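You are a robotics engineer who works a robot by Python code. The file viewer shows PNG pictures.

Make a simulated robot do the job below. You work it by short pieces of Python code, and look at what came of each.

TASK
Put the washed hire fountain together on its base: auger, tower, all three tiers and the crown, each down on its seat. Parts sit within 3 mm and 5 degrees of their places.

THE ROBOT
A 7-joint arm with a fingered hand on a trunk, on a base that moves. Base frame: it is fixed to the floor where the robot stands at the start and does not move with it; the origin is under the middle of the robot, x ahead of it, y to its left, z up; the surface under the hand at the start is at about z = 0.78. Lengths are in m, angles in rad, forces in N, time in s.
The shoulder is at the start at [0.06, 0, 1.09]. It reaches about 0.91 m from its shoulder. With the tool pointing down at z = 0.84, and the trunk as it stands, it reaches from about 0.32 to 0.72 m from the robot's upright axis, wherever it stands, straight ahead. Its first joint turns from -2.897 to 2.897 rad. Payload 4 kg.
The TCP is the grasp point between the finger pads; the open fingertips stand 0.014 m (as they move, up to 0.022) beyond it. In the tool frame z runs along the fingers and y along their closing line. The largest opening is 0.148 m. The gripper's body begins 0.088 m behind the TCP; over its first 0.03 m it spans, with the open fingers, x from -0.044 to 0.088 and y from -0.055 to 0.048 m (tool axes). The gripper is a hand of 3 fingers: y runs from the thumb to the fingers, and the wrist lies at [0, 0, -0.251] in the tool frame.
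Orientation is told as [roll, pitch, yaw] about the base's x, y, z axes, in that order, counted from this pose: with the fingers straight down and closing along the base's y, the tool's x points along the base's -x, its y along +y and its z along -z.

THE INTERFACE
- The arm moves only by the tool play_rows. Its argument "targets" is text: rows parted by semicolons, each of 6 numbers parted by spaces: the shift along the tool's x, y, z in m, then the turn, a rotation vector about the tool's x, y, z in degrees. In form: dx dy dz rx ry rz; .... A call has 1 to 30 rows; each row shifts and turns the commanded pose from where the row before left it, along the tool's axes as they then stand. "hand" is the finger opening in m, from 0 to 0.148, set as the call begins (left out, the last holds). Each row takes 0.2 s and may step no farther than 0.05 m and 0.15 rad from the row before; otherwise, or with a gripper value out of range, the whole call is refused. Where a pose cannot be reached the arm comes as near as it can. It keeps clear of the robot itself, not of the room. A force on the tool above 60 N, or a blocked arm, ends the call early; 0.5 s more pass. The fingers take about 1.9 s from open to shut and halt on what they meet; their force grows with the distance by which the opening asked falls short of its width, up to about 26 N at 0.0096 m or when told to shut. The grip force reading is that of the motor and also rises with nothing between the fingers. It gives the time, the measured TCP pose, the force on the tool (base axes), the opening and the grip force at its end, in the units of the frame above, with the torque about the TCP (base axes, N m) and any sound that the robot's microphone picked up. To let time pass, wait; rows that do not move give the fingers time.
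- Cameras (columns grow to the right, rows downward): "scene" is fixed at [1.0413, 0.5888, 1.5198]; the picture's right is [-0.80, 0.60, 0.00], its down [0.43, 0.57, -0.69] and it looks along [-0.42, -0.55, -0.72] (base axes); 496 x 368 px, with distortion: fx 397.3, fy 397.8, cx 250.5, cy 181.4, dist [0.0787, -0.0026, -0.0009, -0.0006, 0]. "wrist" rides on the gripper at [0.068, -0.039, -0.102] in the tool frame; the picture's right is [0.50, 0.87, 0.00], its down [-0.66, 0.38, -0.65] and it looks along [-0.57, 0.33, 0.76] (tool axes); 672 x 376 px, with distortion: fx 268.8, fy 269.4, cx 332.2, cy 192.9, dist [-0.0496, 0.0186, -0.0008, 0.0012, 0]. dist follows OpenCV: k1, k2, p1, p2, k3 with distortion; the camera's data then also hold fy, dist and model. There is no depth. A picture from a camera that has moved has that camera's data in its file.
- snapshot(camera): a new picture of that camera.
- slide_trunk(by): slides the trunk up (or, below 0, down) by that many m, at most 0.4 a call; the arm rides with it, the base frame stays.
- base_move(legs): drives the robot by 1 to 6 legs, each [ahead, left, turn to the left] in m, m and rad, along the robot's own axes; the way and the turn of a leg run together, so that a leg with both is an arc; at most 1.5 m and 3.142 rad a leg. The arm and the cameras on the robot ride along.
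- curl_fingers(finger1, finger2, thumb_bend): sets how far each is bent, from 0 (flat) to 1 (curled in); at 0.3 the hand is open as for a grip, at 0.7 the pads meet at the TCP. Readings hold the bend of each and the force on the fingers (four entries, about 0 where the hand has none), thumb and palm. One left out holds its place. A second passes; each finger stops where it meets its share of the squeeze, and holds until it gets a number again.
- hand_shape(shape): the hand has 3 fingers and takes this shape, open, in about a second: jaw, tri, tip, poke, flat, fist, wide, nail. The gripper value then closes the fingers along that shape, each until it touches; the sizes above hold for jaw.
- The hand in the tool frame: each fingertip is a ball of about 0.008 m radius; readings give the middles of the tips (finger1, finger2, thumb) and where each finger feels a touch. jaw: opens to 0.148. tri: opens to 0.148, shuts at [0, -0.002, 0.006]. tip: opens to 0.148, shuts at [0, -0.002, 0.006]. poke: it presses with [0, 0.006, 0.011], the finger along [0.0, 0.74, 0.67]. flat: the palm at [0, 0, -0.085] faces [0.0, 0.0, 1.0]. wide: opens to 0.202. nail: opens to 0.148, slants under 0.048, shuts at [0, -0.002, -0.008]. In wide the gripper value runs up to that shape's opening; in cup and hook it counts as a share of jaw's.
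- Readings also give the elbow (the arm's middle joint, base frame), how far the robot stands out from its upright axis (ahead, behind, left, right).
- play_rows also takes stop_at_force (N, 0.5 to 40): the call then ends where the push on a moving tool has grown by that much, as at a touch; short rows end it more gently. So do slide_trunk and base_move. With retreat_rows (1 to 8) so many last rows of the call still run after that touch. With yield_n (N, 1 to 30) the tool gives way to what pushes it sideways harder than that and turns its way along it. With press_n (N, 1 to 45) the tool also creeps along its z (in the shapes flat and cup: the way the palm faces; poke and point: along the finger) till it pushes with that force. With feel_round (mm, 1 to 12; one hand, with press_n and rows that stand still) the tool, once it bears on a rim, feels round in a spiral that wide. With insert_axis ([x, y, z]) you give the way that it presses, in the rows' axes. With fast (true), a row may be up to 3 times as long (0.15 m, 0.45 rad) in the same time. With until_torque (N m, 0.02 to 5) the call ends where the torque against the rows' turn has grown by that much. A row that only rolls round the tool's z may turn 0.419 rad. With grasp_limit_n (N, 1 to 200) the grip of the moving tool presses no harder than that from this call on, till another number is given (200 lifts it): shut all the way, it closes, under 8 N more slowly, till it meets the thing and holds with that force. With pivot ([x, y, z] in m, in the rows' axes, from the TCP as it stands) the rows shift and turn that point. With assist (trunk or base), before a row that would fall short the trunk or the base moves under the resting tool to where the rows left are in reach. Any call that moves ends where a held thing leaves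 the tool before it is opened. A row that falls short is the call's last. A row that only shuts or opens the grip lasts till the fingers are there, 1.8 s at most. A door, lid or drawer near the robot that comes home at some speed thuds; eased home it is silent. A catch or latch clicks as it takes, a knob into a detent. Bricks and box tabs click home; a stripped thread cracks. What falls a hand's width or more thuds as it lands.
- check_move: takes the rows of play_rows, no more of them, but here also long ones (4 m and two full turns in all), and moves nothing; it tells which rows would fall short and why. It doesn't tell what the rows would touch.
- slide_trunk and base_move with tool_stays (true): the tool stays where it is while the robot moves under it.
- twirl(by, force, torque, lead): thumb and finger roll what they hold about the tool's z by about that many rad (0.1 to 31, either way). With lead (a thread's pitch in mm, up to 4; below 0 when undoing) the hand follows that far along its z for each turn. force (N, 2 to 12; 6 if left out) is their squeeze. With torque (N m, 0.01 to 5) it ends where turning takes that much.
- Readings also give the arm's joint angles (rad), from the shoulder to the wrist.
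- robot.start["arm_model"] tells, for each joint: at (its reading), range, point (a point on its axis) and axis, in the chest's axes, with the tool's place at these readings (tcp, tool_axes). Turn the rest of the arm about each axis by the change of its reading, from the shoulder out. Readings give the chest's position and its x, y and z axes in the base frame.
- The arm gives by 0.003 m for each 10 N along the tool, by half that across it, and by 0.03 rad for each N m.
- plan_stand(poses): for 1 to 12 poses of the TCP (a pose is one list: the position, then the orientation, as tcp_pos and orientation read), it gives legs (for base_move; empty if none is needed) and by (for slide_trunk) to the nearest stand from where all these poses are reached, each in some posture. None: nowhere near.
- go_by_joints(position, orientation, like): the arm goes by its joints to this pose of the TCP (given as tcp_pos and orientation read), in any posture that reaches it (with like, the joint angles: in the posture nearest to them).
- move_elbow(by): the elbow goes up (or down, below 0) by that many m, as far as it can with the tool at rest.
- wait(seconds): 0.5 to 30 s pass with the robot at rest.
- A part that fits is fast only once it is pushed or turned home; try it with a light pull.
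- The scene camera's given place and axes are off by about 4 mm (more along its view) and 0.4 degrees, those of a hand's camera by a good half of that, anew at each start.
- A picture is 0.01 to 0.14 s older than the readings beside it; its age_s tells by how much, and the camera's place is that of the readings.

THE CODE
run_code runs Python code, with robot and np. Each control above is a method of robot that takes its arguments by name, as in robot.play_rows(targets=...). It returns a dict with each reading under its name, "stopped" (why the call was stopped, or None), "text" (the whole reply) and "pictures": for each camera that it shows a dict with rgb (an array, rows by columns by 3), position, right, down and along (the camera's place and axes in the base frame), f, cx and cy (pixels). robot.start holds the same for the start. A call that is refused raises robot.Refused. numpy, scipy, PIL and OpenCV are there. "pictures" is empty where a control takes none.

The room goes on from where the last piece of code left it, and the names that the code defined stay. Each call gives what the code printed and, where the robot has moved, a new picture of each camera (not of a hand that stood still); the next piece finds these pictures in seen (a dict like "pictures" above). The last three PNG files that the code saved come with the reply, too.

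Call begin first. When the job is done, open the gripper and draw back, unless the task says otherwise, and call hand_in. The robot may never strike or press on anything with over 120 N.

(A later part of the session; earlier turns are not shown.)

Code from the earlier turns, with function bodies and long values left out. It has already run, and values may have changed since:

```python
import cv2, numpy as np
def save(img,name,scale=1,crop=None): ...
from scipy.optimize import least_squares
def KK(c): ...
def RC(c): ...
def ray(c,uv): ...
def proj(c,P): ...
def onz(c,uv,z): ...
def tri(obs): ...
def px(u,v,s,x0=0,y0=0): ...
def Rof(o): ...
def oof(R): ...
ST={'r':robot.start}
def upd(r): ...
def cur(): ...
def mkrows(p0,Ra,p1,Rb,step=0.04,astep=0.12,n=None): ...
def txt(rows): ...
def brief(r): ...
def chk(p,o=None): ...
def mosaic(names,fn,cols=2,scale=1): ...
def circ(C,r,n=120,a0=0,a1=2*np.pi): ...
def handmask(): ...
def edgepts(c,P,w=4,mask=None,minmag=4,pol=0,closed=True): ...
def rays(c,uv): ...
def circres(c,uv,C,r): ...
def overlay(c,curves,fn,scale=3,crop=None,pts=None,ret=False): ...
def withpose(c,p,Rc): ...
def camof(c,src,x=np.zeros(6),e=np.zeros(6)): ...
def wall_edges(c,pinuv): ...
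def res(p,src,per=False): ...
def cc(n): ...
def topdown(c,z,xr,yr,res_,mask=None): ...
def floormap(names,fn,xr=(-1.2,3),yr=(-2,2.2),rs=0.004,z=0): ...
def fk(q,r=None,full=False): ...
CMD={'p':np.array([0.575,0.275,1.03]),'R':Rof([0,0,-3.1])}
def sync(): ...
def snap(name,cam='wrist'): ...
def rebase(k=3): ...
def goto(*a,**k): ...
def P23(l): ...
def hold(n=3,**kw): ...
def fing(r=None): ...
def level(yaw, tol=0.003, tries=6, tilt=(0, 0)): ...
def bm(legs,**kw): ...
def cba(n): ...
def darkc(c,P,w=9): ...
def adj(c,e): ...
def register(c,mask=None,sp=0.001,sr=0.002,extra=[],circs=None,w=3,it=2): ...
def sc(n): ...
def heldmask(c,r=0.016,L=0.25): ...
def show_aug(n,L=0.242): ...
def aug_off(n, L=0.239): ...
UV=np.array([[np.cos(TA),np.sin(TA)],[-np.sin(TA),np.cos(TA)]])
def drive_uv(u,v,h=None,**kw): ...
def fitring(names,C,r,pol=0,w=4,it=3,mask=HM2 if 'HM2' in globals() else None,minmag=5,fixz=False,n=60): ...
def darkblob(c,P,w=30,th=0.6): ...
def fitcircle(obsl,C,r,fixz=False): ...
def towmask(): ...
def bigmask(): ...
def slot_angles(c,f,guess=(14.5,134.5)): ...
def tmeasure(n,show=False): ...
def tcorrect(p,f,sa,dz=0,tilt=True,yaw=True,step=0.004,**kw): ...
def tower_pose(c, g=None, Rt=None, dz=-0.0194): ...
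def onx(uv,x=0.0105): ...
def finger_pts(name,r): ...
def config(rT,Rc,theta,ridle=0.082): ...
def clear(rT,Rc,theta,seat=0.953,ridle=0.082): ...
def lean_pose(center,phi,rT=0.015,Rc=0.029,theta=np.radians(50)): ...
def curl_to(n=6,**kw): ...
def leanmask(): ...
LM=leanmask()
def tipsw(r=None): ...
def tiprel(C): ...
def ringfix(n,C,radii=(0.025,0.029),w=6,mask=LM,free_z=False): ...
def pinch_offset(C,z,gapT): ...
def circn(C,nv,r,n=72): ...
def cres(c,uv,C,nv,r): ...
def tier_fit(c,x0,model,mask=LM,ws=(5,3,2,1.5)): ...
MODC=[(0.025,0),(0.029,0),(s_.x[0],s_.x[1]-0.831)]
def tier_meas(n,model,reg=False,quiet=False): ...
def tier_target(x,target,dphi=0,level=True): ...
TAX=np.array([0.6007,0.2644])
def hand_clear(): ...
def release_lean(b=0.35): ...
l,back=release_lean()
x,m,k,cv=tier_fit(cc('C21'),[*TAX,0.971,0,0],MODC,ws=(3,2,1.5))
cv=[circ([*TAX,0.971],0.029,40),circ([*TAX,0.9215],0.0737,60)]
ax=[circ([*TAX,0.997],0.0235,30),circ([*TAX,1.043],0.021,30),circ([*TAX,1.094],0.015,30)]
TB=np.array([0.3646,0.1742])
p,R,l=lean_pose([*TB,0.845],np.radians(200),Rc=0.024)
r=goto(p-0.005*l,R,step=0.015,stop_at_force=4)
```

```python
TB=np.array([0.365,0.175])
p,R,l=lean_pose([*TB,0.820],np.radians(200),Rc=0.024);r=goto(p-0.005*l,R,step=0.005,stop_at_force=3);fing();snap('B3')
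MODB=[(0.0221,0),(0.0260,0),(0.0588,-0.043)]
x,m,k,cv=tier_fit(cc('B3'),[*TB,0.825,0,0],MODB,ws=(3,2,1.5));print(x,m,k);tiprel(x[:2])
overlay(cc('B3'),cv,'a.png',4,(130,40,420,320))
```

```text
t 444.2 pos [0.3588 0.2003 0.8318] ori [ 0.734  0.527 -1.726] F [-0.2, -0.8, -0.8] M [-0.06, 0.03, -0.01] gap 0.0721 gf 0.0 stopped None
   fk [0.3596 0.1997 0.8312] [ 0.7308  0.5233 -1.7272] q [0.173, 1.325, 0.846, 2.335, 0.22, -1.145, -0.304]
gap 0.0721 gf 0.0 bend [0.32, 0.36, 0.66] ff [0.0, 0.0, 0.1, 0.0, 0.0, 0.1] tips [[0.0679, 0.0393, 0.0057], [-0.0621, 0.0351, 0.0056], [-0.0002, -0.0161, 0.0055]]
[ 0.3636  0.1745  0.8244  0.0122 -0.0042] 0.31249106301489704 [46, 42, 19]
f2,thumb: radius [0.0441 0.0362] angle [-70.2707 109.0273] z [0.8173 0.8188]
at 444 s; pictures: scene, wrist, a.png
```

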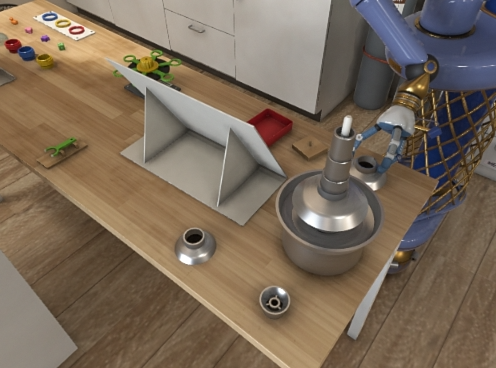

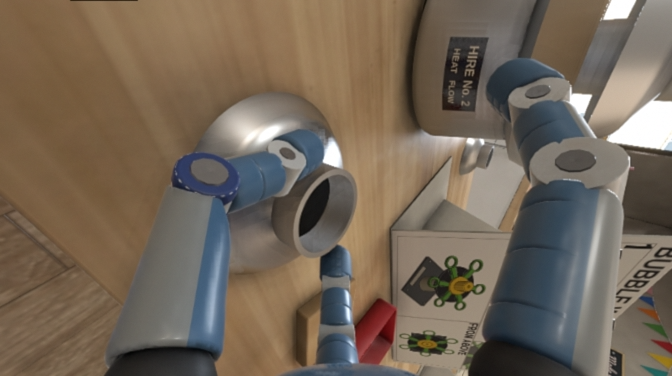

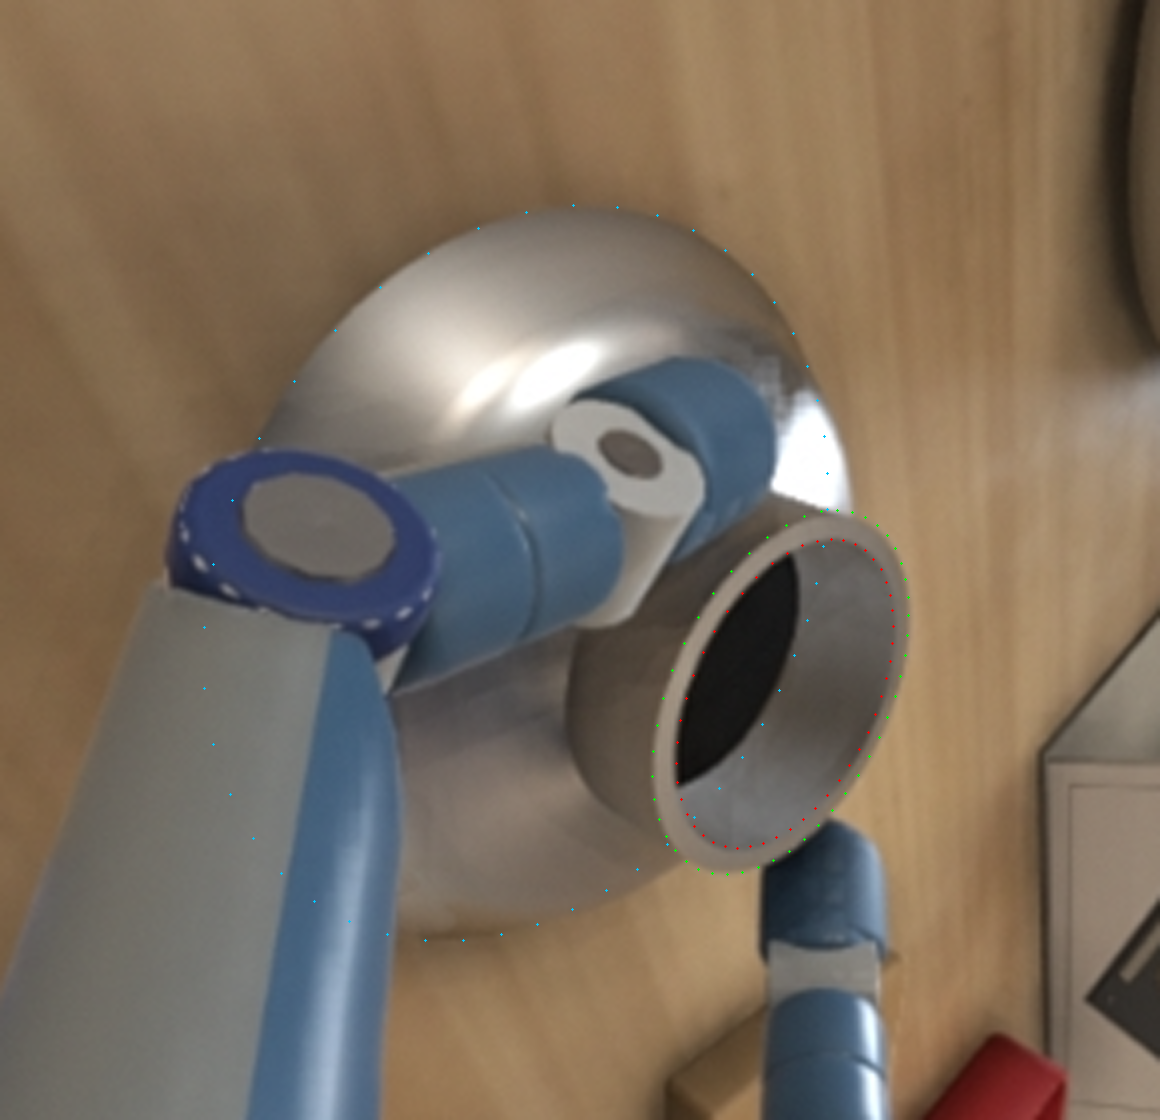

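```python
TB=x[:2].copy();ZB=x[2]
d=pinch_offset(TB,ZB-0.008,0.0322)-0.001*back;print(d)
r=goto(CMD['p']+d,None,step=0.002);tiprel(TB);fing()
for b in (0.41,0.445,0.50,0.53):
    r=upd(robot.curl_fingers(finger2=b));print(b,end=' ');fing()
    if r['finger forces'][1]>6:break
r=upd(robot.wait(seconds=1));fing();snap('B4')
x,m,k,cv=tier_fit(cc('B4'),[*TB,ZB,0,0],MODB,ws=(7,4,2,1.5));print(x,m,k);tiprel(x[:2])
overlay(cc('B4'),cv,'a.png',4,(130,40,420,320))
```

```text
[ 0.0021 -0.0036 -0.0016]
t 445.1 pos [0.3631 0.1967 0.8305] ori [ 0.732  0.524 -1.724] F [-0.2, -0.7, -0.3] M [0.01, -0.01, -0.02] gap 0.0722 gf 0.2 stopped None
   fk [0.3609 0.1965 0.8303] [ 0.7303  0.5251 -1.7258] q [0.182, 1.323, 0.84, 2.334, 0.209, -1.134, -0.302]
f2,thumb: radius [0.049  0.0315] angle [-66.7638 103.8918] z [0.8161 0.8175]
gap 0.0722 gf 0.2 bend [0.32, 0.36, 0.66] ff [0.0, 0.0, 0.0, 0.0, 0.2, 0.0] tips [[0.0679, 0.0393, 0.0057], [-0.0621, 0.0351, 0.0056], [-0.0002, -0.0161, 0.0055]]
0.41 gap 0.0722 gf 0.1 bend [0.32, 0.41, 0.66] ff [0.0, 0.1, 0.0, 0.0, 0.1, 0.0] tips [[0.0679, 0.0393, 0.0057], [-0.0536, 0.0312, 0.0059], [-0.0002, -0.0161, 0.0055]]
0.445 gap 0.0722 gf 0.5 bend [0.32, 0.44, 0.66] ff [0.0, 0.1, 0.1, 0.0, 0.1, 0.0] tips [[0.0679, 0.0393, 0.0057], [-0.0491, 0.0279, 0.0061], [-0.0002, -0.0161, 0.0055]]
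0.5 gap 0.0727 gf 11.0 bend [0.32, 0.47, 0.66] ff [0.1, 11.0, 0.0, 0.0, 11.3, 0.0] tips [[0.0679, 0.0393, 0.0057], [-0.0433, 0.0264, 0.0059], [-0.0002, -0.0161, 0.0055]]
gap 0.0722 gf 11.0 bend [0.32, 0.47, 0.66] ff [0.0, 10.9, 0.0, 0.1, 11.3, 0.1] tips [[0.0679, 0.0393, 0.0057], [-0.0433, 0.0264, 0.0059], [-0.0002, -0.0161, 0.0055]]
[0.3644 0.1776 0.8253 0.0034 0.0176] 0.33511759795991314 [47, 33, 19]
f2,thumb: radius [0.0318 0.029 ] angle [-61.5153 106.9521] z [0.8203 0.8175]
at 449 s; pictures: scene, wrist, a.png
```

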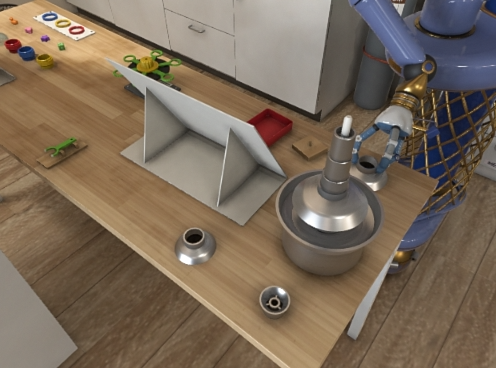

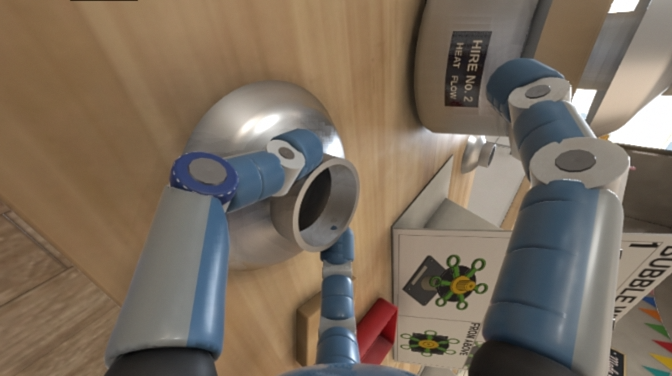

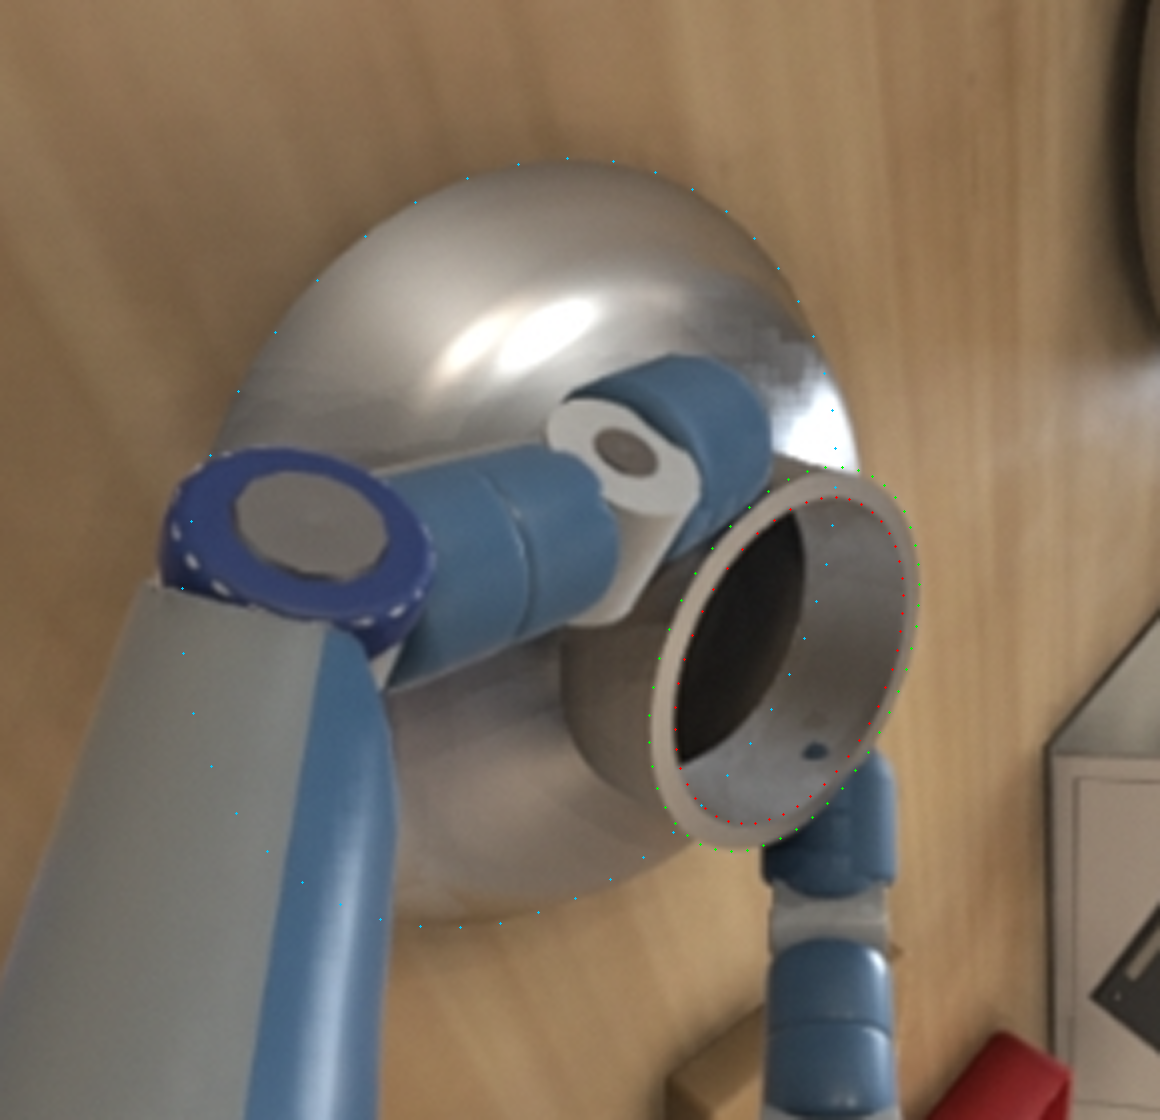

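```python
c=cc('B4');Rt=Rof(c['ori']);ST['tierC']=Rt.T@(x[:3]-c['tcp']);ST['tierN']=Rt.T@np.array([x[3],x[4],1])
r=goto(CMD['p']+[0,0,0.01],None,step=0.003,quiet=True);r=upd(robot.wait(seconds=1.5));print(r['mean force']);x,cv=tier_meas('B5',MODB)
p0=CMD['p'].copy();r=goto(p0+[-0.02,0,0.0],None,step=0.015,quiet=True);r=goto(p0,None,step=0.015,quiet=True);r=upd(robot.wait(seconds=2));x,cv=tier_meas('B5',MODB)
assert x[2]>ZB+0.005 and np.hypot(x[3],x[4])<0.08
p,R=tier_target(x,[0.42,0.195,1.0]);r=goto(p,R,step=0.015);x,cv=tier_meas('B6',MODB)
p,R=tier_target(x,[0.48,0.22,1.19]);r=goto(p,R,step=0.015);x,cv=tier_meas('B6',MODB)
p,R=tier_target(x,[*TAX,1.185]);chk(p,R);r=goto(p,R,step=0.012);x,cv=tier_meas('B6',MODB);print(r['elbow']);hand_clear()
snap('B6s','scene');ax=[[[*TAX,z] for z in np.arange(0.872,1.2,0.01)]]
overlay(sc('B6s'),cv+ax,'b.png',6,(280,30,430,200))
```

```text
[-0.08, -0.1, -0.98]
B5 top [0.3636 0.1788 0.8353] tilt deg [-0.8  1.7] 0.42 [43, 36, 20] in hand [-0.0178  0.0066 -0.0003] [ 0.5249  0.5554 -0.6449] ff 10.3 10.3
B5 top [0.364  0.1785 0.8361] tilt deg [-0.8  1.6] 0.38 [43, 35, 22] in hand [-0.0179  0.0066 -0.0002] [ 0.5232  0.555  -0.6467] ff 10.2 10.2
t 458.1 pos [0.4189 0.2138 1.0038] ori [ 0.711  0.548 -1.735] F [-0.1, 0.4, -0.8] M [-0.02, 0.0, -0.01] gap 0.0726 gf 9.9 stopped None
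   fk [0.4186 0.2135 1.0037] [ 0.7128  0.5498 -1.7363] q [0.304, 0.836, 1.171, 2.264, 0.773, -0.73, -0.478]
B6 top [0.4214 0.1951 0.9977] tilt deg [-0.2  0.1] 0.38 [40, 36, 19] in hand [-0.018   0.0065  0.    ] [ 0.5229  0.5536 -0.6482] ff 10.2 10.2
t 461.4 pos [0.4769 0.2393 1.196 ] ori [ 0.711  0.548 -1.735] F [0.0, 0.7, -1.3] M [0.03, 0.01, 0.01] gap 0.0726 gf 10.1 stopped None
   fk [0.4769 0.2393 1.1968] [ 0.7122  0.551  -1.7352] q [0.354, 0.518, 1.337, 1.831, 1.855, -0.548, -1.389]
B6 top [0.4789 0.2206 1.1904] tilt deg [-0.4  0.1] 0.3 [43, 32, 22] in hand [-0.0179  0.0065 -0.0002] [ 0.5247  0.5503 -0.6494] ff 10.1 10.1
every row is in reach
fingertips at the last pose, as now bent (base frame): [[0.639, 0.322, 1.245], [0.613, 0.236, 1.18], [0.59, 0.291, 1.178]]
t 464.0 pos [0.5982 0.2842 1.191 ] ori [ 0.702  0.549 -1.74 ] F [-0.1, 0.6, -0.1] M [0.02, -0.01, 0.04] gap 0.0726 gf 9.5 stopped None
   fk [0.5986 0.2824 1.1904] [ 0.7027  0.5469 -1.7419] q [-0.052, 0.874, 1.173, 1.251, 1.836, -0.754, -1.679]
B6 top [0.5999 0.2657 1.1852] tilt deg [-0.1  0.2] 0.38 [44, 32, 21] in hand [-0.0177  0.0065 -0.0004] [ 0.5253  0.548  -0.6509] ff 10.0 10.1
[0.184, -0.0084, 1.3536]
distance from axis {'f1': np.float64(0.0242), 'f2': np.float64(0.0211), 'th': np.float64(0.0229), 'palm': np.float64(0.03)}
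at 464 s; pictures: scene, wrist, b.png
```

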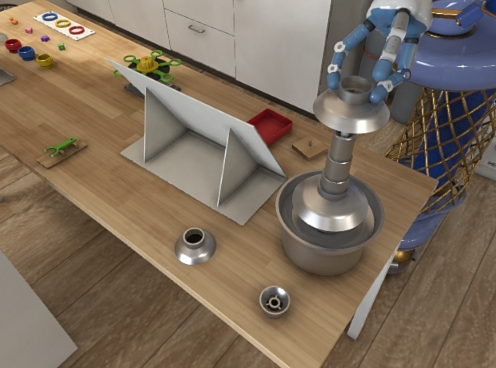

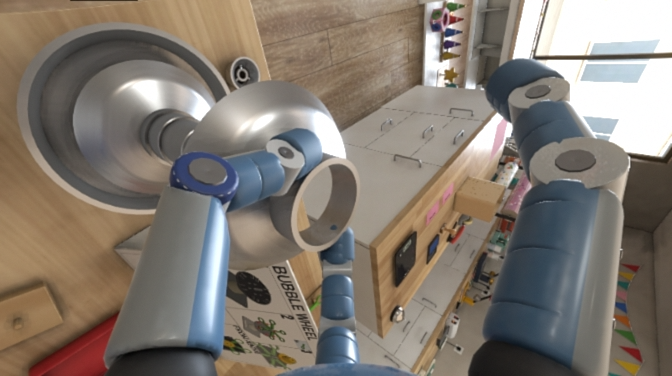

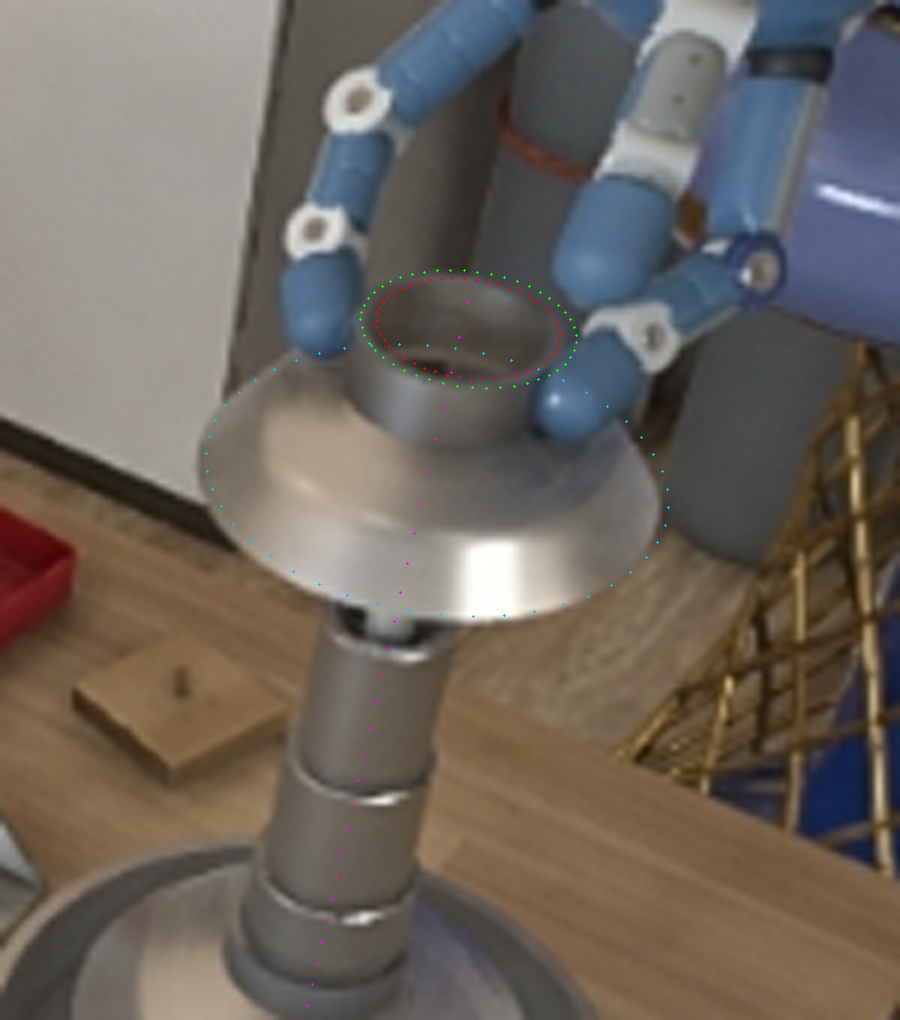

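```python
p,R=tier_target(x,[*TAX,1.12],level=False);r=goto(p,R,step=0.008,stop_at_force=3);x,cv=tier_meas('B7',MODB)
if not r['stopped']:
    p,R=tier_target(x,[*TAX,1.072],level=False);r=goto(p,R,step=0.004,stop_at_force=2.5);r2=upd(robot.wait(seconds=0.6));print(r2['mean force']);x,cv=tier_meas('B7',MODB)
def towtop(n):
    c=cc(n);p=np.r_[TAX,1.0945]
    for w in(4,2,1.5):
        E=[edgepts(c,circ(p+[0,0,h],rr,60),w=w,mask=LM,minmag=5)[0] for rr,h in((0.015,0),)]
        s_=least_squares(lambda q:circres(c,E[0],q,0.015),p,x_scale=0.001,loss='soft_l1',f_scale=0.3);p=s_.x
    return p,np.median(abs(s_.fun)),len(E[0])
tt=towtop('B7');print(tt)
snap('B7s','scene');ax=[circ(tt[0],0.015,30),circ([*TAX,1.125],0.004,12)]
overlay(cc('B7'),cv+ax,'a.png',4,(170,50,500,310));overlay(sc('B7s'),cv+ax,'b.png',6,(270,70,420,220))
```

```text
t 467.1 pos [0.5992 0.2822 1.1255] ori [ 0.706  0.55  -1.74 ] F [-0.1, 0.4, -0.3] M [-0.01, -0.01, 0.0] gap 0.0726 gf 10.2 stopped None
   fk [0.5993 0.2814 1.1245] [ 0.7033  0.5495 -1.7412] q [-0.054, 0.908, 1.072, 1.368, 1.698, -0.623, -1.504]
B7 top [0.6016 0.2633 1.12  ] tilt deg [ 0. -0.] 0.38 [42, 31, 19] in hand [-0.018   0.0066  0.    ] [ 0.5218  0.553  -0.6495] ff 10.1 10.1
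t 470.0 pos [0.5987 0.283  1.0782] ori [ 0.706  0.55  -1.742] F [0.2, 0.4, -0.6] M [0.03, 0.0, 0.0] gap 0.0726 gf 10.1 stopped None
   fk [0.5989 0.282  1.0775] [ 0.7026  0.551  -1.7423] q [-0.079, 0.941, 0.988, 1.422, 1.566, -0.546, -1.351]
[-0.33, 0.01, -1.08]
B7 top [0.601  0.2641 1.0718] tilt deg [ 0.  -0.2] 0.24 [35, 24, 18] in hand [-0.0183  0.0065  0.0003] [ 0.5201  0.5537 -0.6503] ff 10.0 10.1
(array([0.6012, 0.2636, 1.0934]), np.float64(0.04336465025225183), 26)
at 471 s; pictures: scene, wrist, a.png, b.png
```

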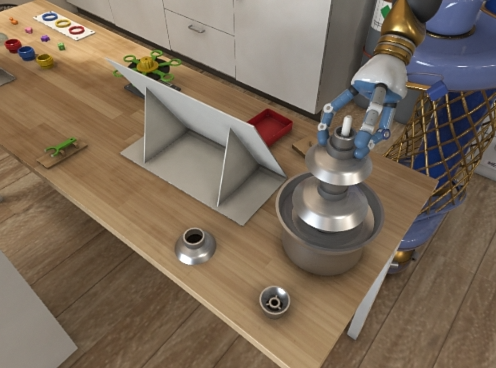

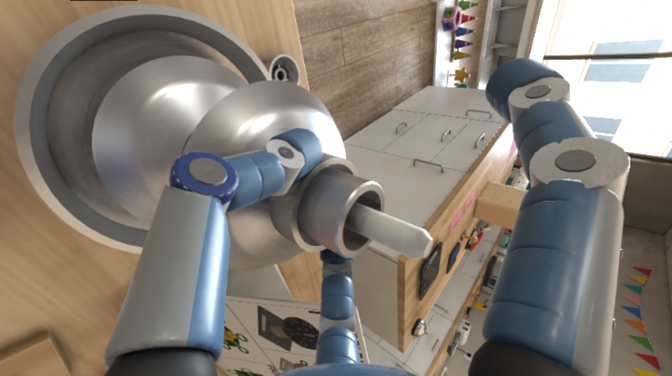

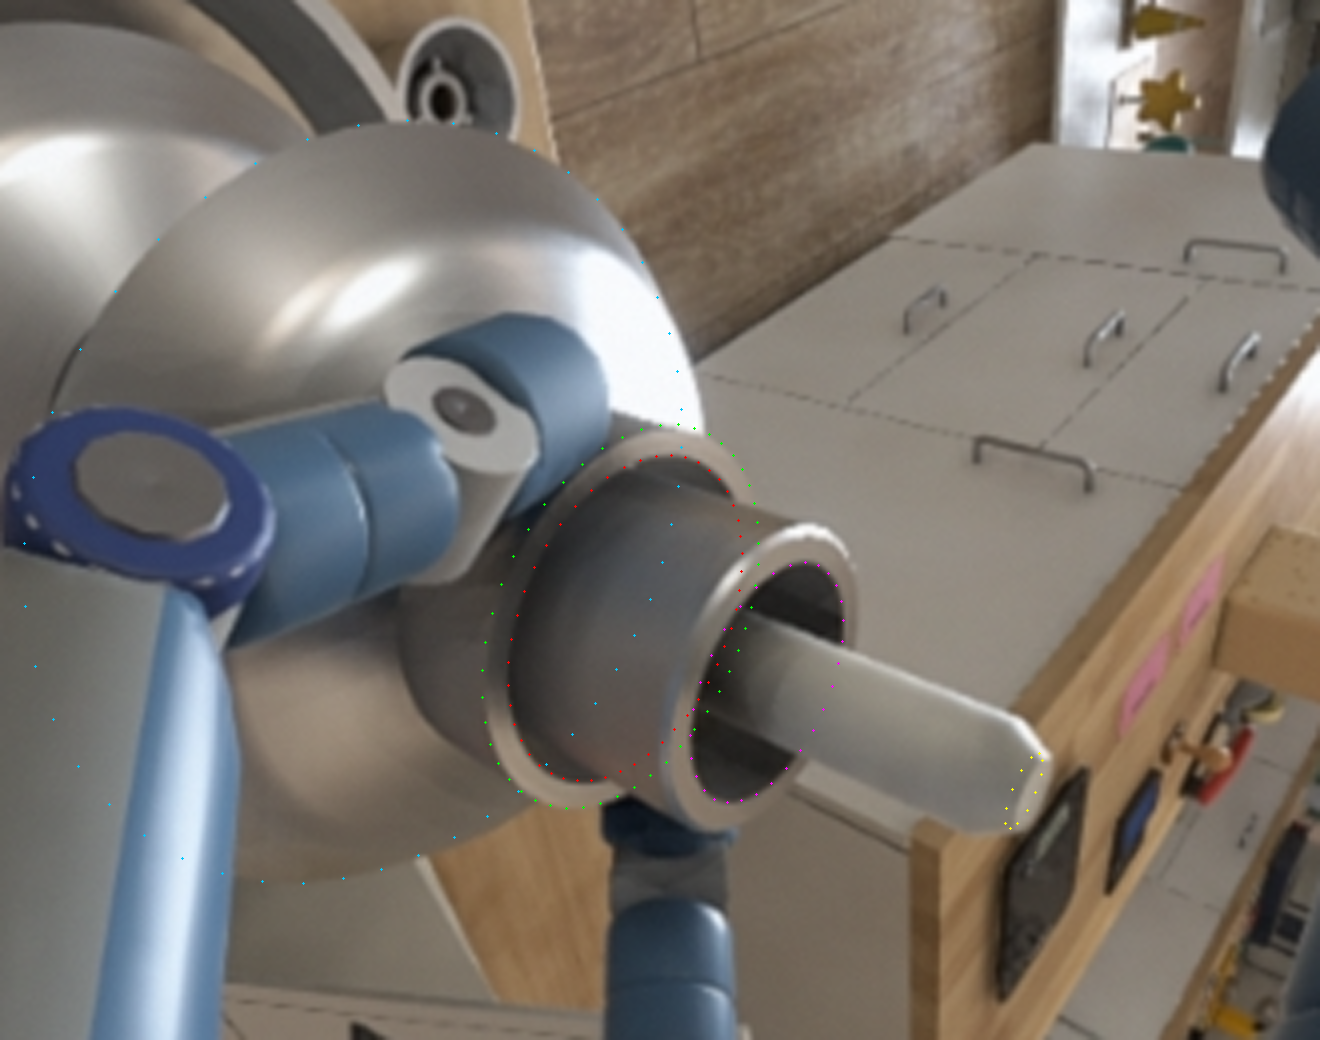

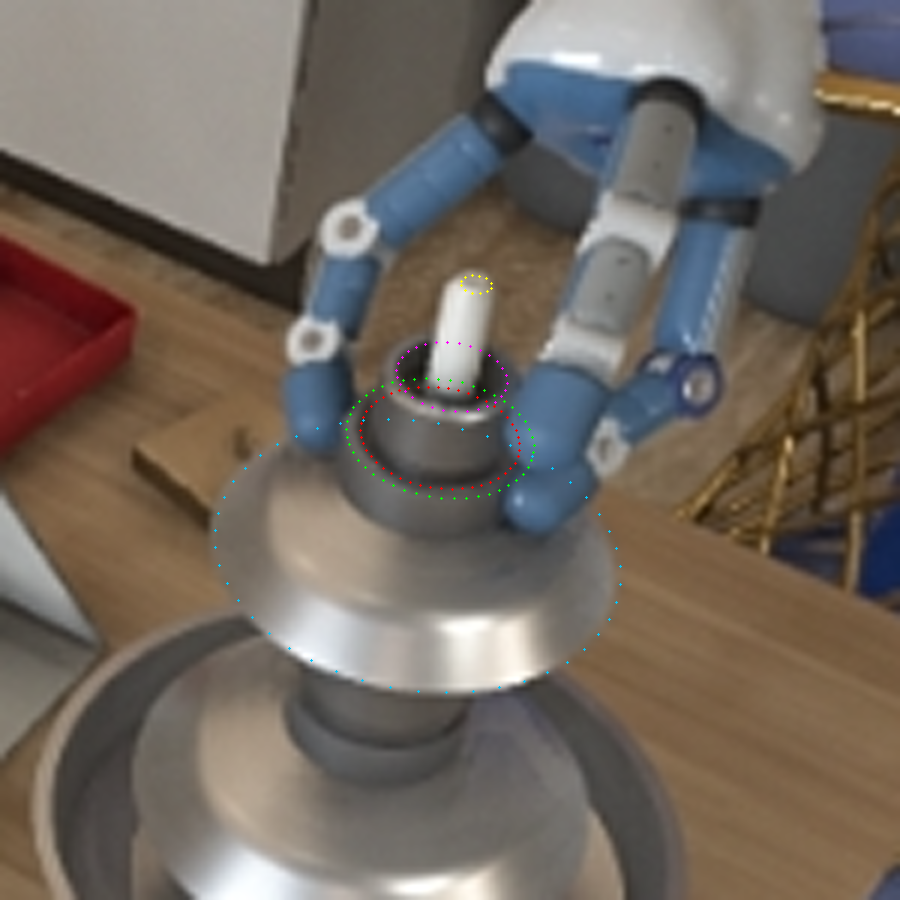

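```python
d=tt[0][:2]-x[:2]
for i in range(9):
    r=goto(CMD['p']+np.r_[d,-0.009],None,step=0.0015,stop_at_force=2.5,quiet=True);r2=upd(robot.wait(seconds=0.8));print(r2['mean force'],r2['tcp_pos']);x,cv=tier_meas('B8',MODB)
    F=np.array(r2['mean force']);d=np.where(np.linalg.norm(F[:2])>0.45,F[:2]*0.0006,0)
    if r['stopped'] or x[2]<1.008:break
snap('B8s','scene');ax=[circ([*TAX,1.043],0.021,30)]
overlay(cc('B8'),cv+ax,'a.png',4,(200,30,560,330));overlay(sc('B8s'),cv+ax,'b.png',6,(270,90,420,240))
```

```text
[0.09, 0.09, -0.64] [0.5985, 0.2818, 1.0685]
B8 top [0.6003 0.2629 1.0625] tilt deg [-0.1 -0.1] 0.28 [34, 22, 15] in hand [-0.0182  0.0065  0.0003] [ 0.5218  0.5528 -0.6497] ff 10.2 10.1
[0.19, 0.17, -0.82] [0.5978, 0.2818, 1.0593]
B8 top [0.6003 0.263  1.0527] tilt deg [-0.1 -0.1] 0.28 [32, 23, 16] in hand [-0.0184  0.0066  0.0005] [ 0.5207  0.5524 -0.651 ] ff 10.2 10.3
[0.51, 0.24, -0.98] [0.5976, 0.2831, 1.051]
B8 top [0.5997 0.2635 1.0445] tilt deg [ 1.6 -1.5] 0.37 [28, 23, 19] in hand [-0.0189  0.0071  0.0005] [ 0.5038  0.5847 -0.6358] ff 10.3 10.2
[-0.33, 0.01, -0.7] [0.5979, 0.2817, 1.0415]
B8 top [0.6009 0.2637 1.0348] tilt deg [1.2 0.1] 0.26 [21, 23, 19] in hand [-0.0184  0.0066  0.0009] [ 0.527   0.5648 -0.6351] ff 10.3 10.2
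[-0.61, 0.05, -0.99] [0.598, 0.2836, 1.0312]
B8 top [0.6008 0.264  1.0248] tilt deg [ 1.  -0.1] 0.39 [26, 26, 17] in hand [-0.0186  0.0065  0.001 ] [ 0.5237  0.5638 -0.6387] ff 10.2 10.3
[-0.14, -0.08, 1.23] [0.5973, 0.282, 1.0237]
B8 top [0.6    0.2631 1.0178] tilt deg [ 1.1 -0.2] 0.31 [26, 23, 16] in hand [-0.0184  0.0068  0.0007] [ 0.521   0.5665 -0.6385] ff 11.0 11.0
SYNC 
t 486.5 pos [0.597  0.2823 1.0233] ori [ 0.702  0.548 -1.743] F [-0.6, 0.3, -1.0] M [0.03, 0.02, -0.01] gap 0.0719 gf 11.2 stopped stopped in row 3: the force on the tool changed by as much as was asked; the commanded pose now lies on the row's line, as far along as the tool got
   fk [0.5984 0.2824 1.0235] [ 0.7039  0.5505 -1.7413] q [-0.103, 1.009, 0.925, 1.457, 1.361, -0.501, -1.159]
[-0.22, 0.29, 0.12] [0.597, 0.2823, 1.0234]
B8 top [0.5998 0.2631 1.018 ] tilt deg [ 1.  -0.1] 0.31 [27, 22, 16] in hand [-0.0183  0.0073  0.0004] [ 0.5224  0.5637 -0.6397] ff 11.0 11.2
at 487 s; pictures: scene, wrist, a.png, b.png
```

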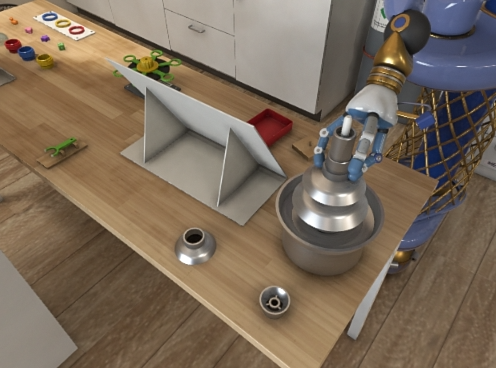

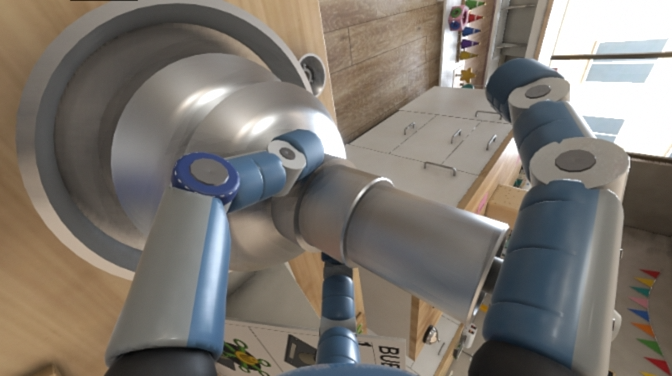

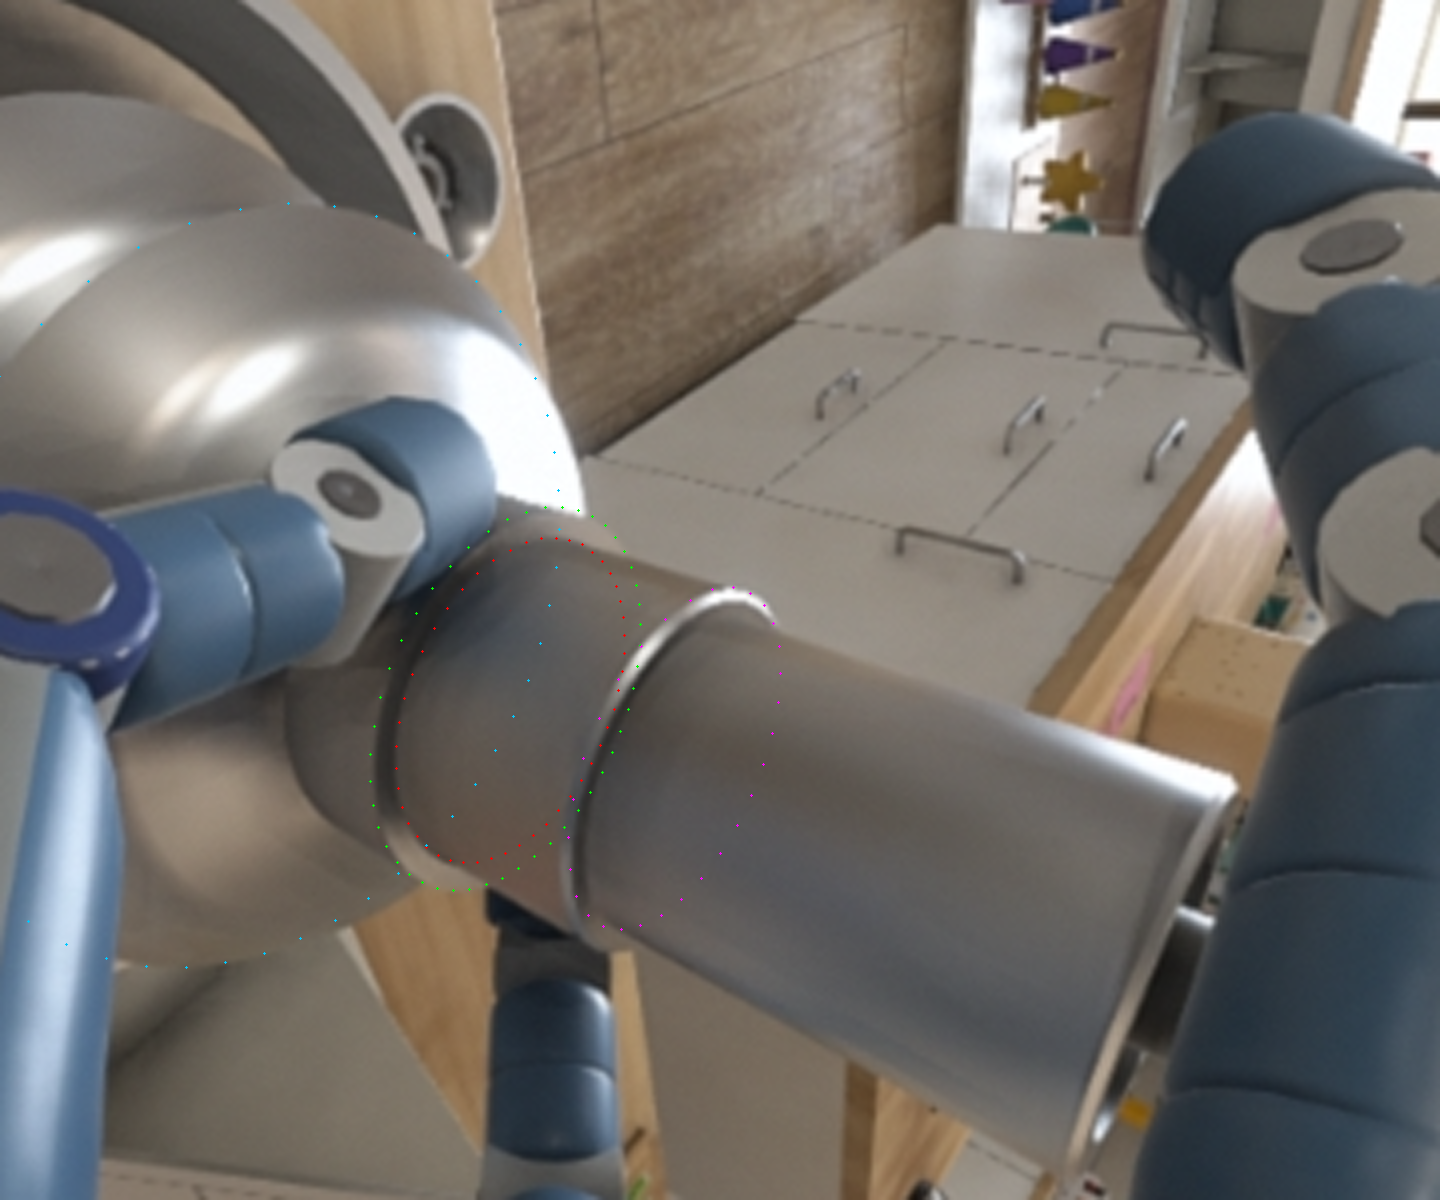

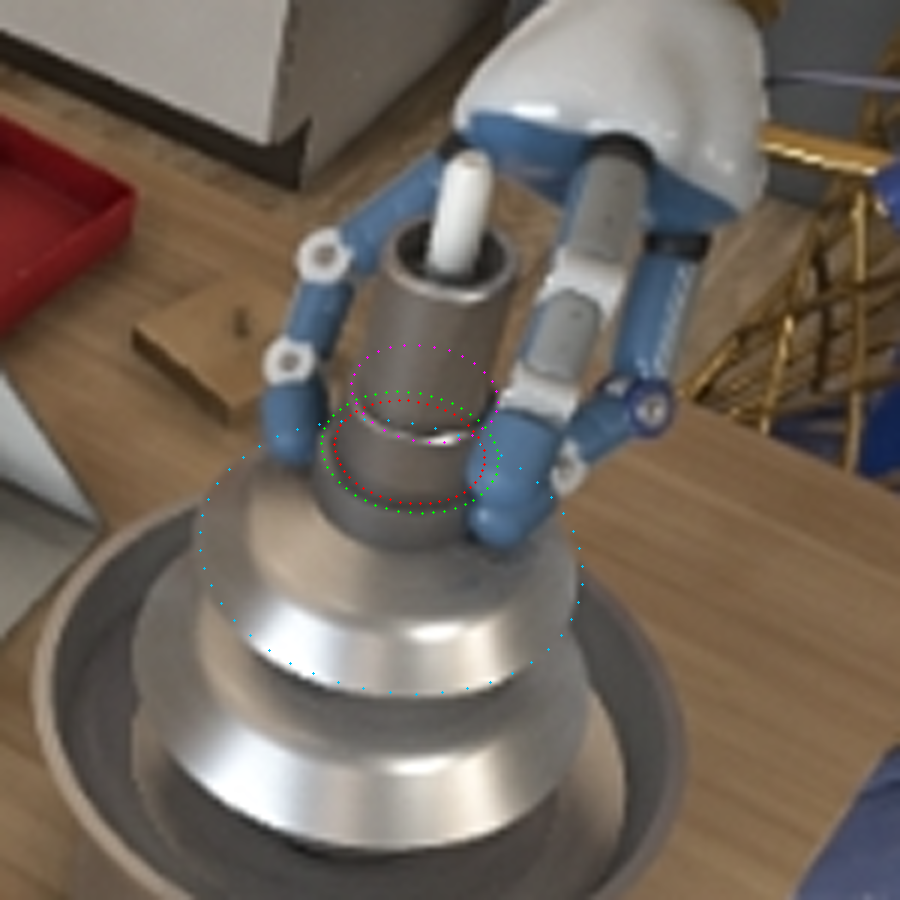

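```python
l,back=release_lean(0.38);print(l,back)
r=goto(CMD['p']+0.08*back+[0,0,0.02],None,step=0.008,stop_at_force=3);snap('B9');snap('B9s','scene')
x,m,k,cv=tier_fit(cc('B9'),[*TAX,1.017,0,0],MODB,ws=(3,2,1.5));print(x,m,k)
cv=[circ([*TAX,1.017],0.026,40),circ([*TAX,0.974],0.0588,60),circ([*TAX,0.9205],0.0737,60)];ax=[circ([*TAX,1.043],0.021,30),circ([*TAX,1.094],0.015,30)]
overlay(cc('B9'),cv+ax,'a.png',2.3);overlay(sc('B9s'),cv+ax,'b.png',6,(270,100,420,250))
```

```text
gap 0.07 gf 0.8 bend [0.32, 0.38, 0.67] ff [0.1, 0.1, 0.1, 0.0, 1.6, 0.0] tips [[0.0679, 0.0393, 0.0057], [-0.0579, 0.0343, 0.0062], [0.0001, -0.0133, 0.0059]]
t 491.0 pos [0.5967 0.287  1.0242] ori [ 0.705  0.549 -1.741] F [0.4, 0.4, 0.4] M [0.01, 0.02, 0.02] gap 0.0722 gf 0.1 stopped None
   fk [0.598  0.2868 1.0247] [ 0.7058  0.5502 -1.7412] q [-0.113, 1.009, 0.925, 1.452, 1.361, -0.508, -1.155]
gap 0.0722 gf 0.1 bend [0.32, 0.38, 0.66] ff [0.1, 0.0, 0.1, 0.0, 0.0, 0.1] tips [[0.0679, 0.0393, 0.0057], [-0.0579, 0.0343, 0.0062], [0.0005, -0.0164, 0.0058]]
[ 0.3315 -0.9435  0.    ] [-0.9435 -0.3315  0.    ]
t 494.8 pos [0.5208 0.261  1.045 ] ori [ 0.705  0.549 -1.741] F [-0.7, 0.1, 0.1] M [0.0, -0.01, 0.02] gap 0.0722 gf 0.1 stopped None
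   fk [0.522  0.2598 1.0445] [ 0.7057  0.5494 -1.7413] q [0.042, 0.813, 0.991, 1.815, 1.176, -0.52, -0.843]
[ 0.6027  0.2632  1.0146 -0.0115  0.0101] 0.2665038035409546 [26, 11, 18]
at 495 s; pictures: scene, wrist, a.png, b.png
```

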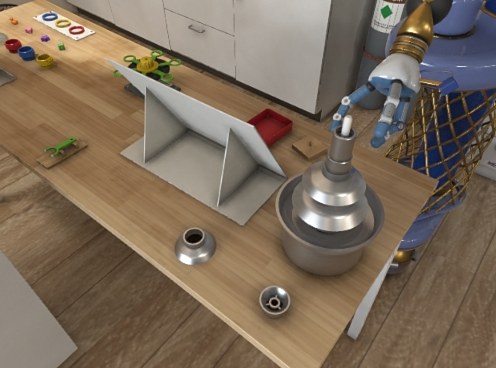

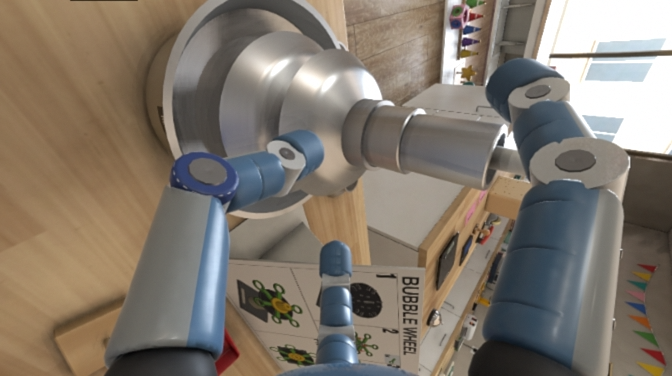

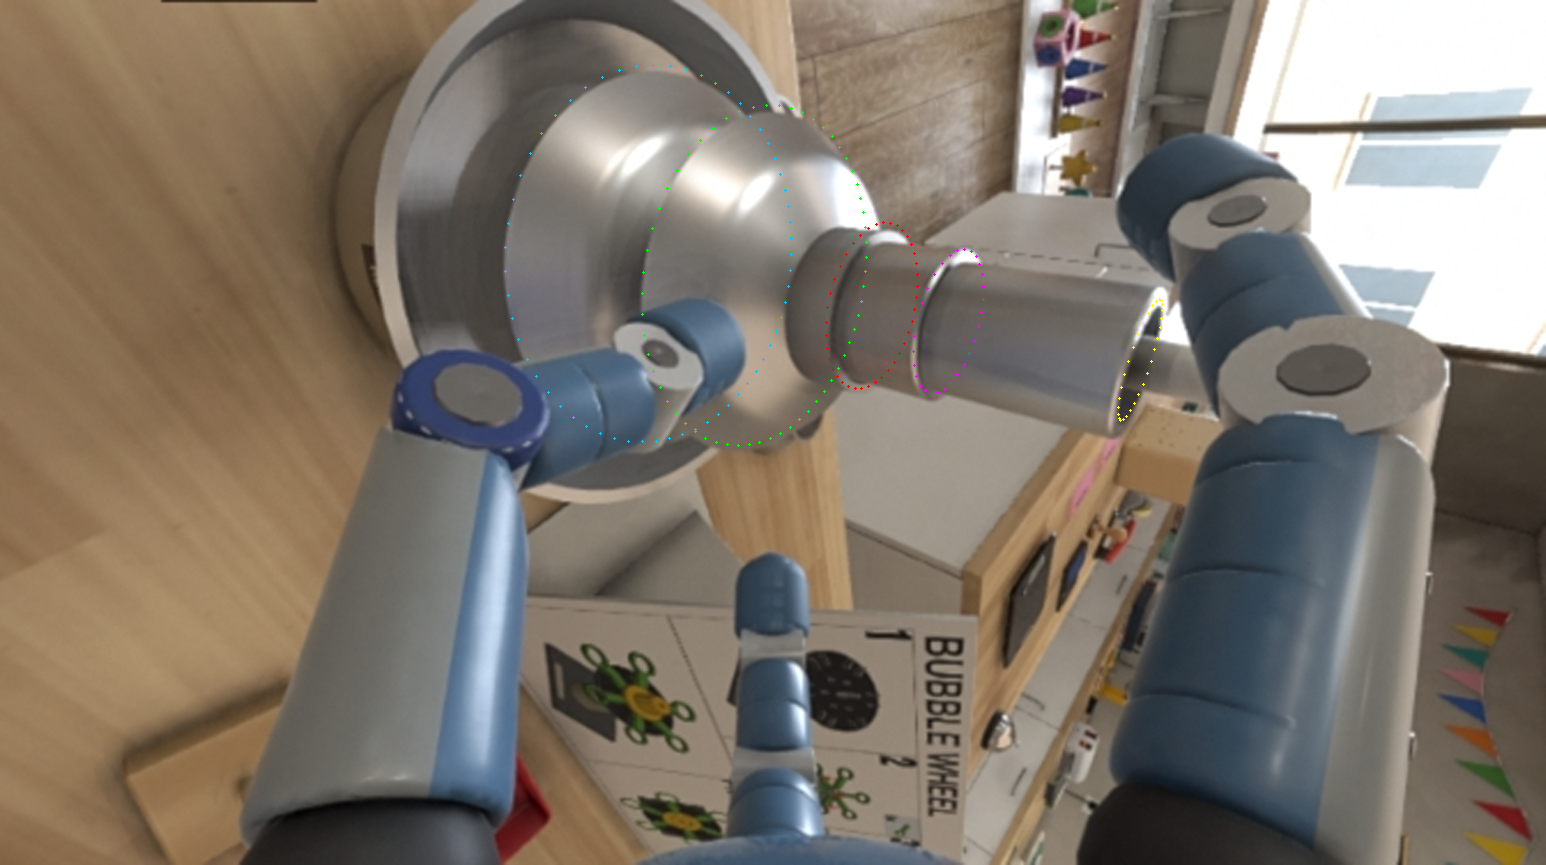

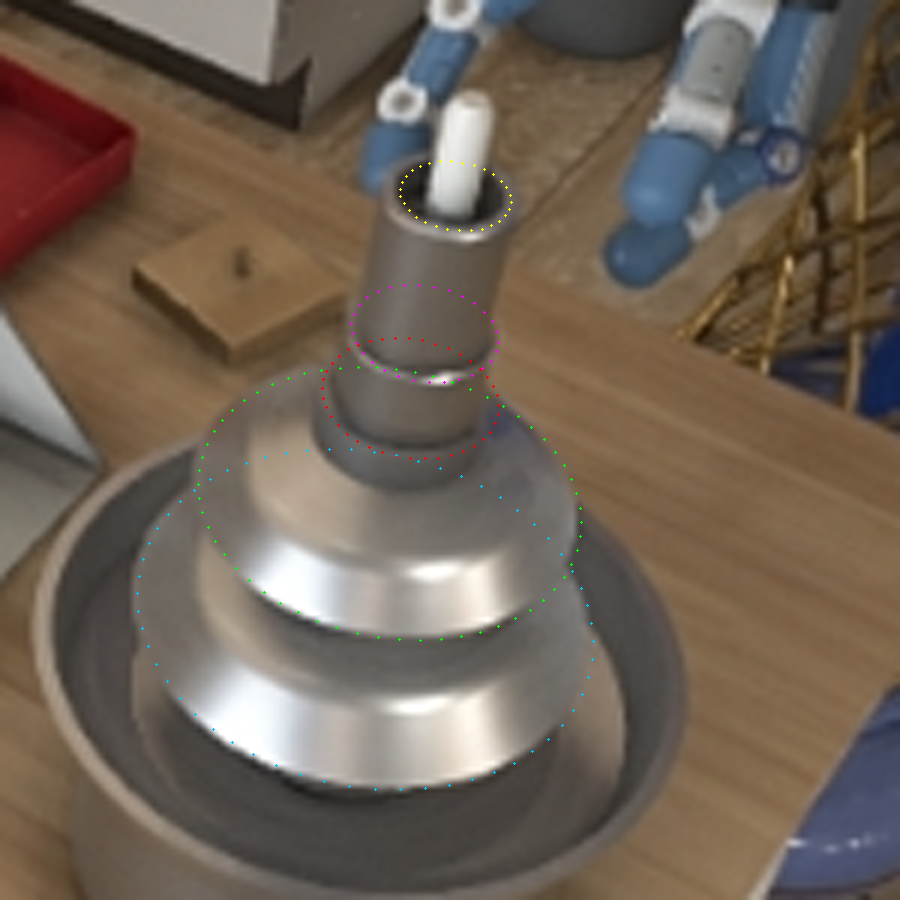

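```python
r=goto(CMD['p']+0.10*back+[0,0,0.06],None,step=0.02)
r=hold(1,hand=0.09);print(r['shape']);fing()
chk([0.30,0.05,1.22],[0,0,-1.1])
r=goto([0.30,0.05,1.22],[0,0,-1.1],step=0.025,astep=0.1);print(r['elbow'])
r=drive_uv(-0.06,0.61,h=-1.325);r=drive_uv(0.74,0.61);r=drive_uv(0.74,0.56)
print(r['joint angles'],r['elbow'])
```

```text
t 496.5 pos [0.4284 0.229  1.1057] ori [ 0.705  0.549 -1.739] F [0.6, 0.6, 0.4] M [0.0, 0.0, -0.02] gap 0.0721 gf 0.0 stopped None
   fk [0.4276 0.2274 1.1043] [ 0.7043  0.5503 -1.742 ] q [0.337, 0.475, 1.218, 2.145, 1.272, -0.433, -0.73]
tri
gap 0.0897 gf 0.2 bend [0.46, 0.46, 0.46] ff [0.0, 0.1, 0.0, 0.0, 0.1, 0.0] tips [[0.0462, 0.0256, 0.0061], [-0.0461, 0.0269, 0.0059], [0.0001, -0.0532, 0.0056]]
every row is in reach
fingertips at the last pose, as now bent (base frame): [[0.303, 0.102, 1.213], [0.345, 0.02, 1.213], [0.253, 0.025, 1.213]]
t 500.1 pos [0.3028 0.0493 1.2202] ori [ 0.002  0.007 -1.097] F [0.5, 0.0, 0.1] M [0.0, -0.01, -0.02] gap 0.0899 gf 0.1 stopped None
   fk [0.3034 0.0493 1.2203] [ 0.002   0.008  -1.0977] q [0.738, 0.798, 1.878, 1.642, 2.384, -1.733, -2.794]
[0.0694, -0.1616, 1.3888]
t 507.0 pos [0.0179 0.1931 1.2212] ori [-0.001  0.005 -2.156] F [0.0, 0.6, -0.1] M [0.0, -0.01, -0.02] gap 0.0899 gf 0.1 stopped None
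base [-0.2128, 0.5718, -1.342] [0.499, 0.294, 0.325, 0.316] [-0.2135, 0.5712, 1.1492]
uv [-0.065   0.6066]
t 512.8 pos [0.7984 0.4048 1.2212] ori [ 0.     0.007 -2.146] F [1.1, -0.4, 0.3] M [0.02, 0.01, 0.01] gap 0.0899 gf 0.1 stopped None
base [0.5626, 0.7774, -1.327] [0.499, 0.29, 0.325, 0.293] [0.5618, 0.778, 1.1488]
uv [0.7372 0.6144]
t 514.1 pos [0.8151 0.3531 1.2198] ori [ 0.002  0.004 -2.143] F [0.2, -0.2, -0.5] M [0.04, 0.0, -0.02] gap 0.0899 gf 0.0 stopped None
base [0.5764, 0.7266, -1.328] [0.499, 0.337, 0.325, 0.296] [0.5768, 0.725, 1.1482]
uv [0.738  0.5617]
[0.738, 0.796, 1.878, 1.644, 2.384, -1.733, -2.793] [0.5128, 0.4469, 1.3911]
at 514 s; pictures: scene, wrist
```

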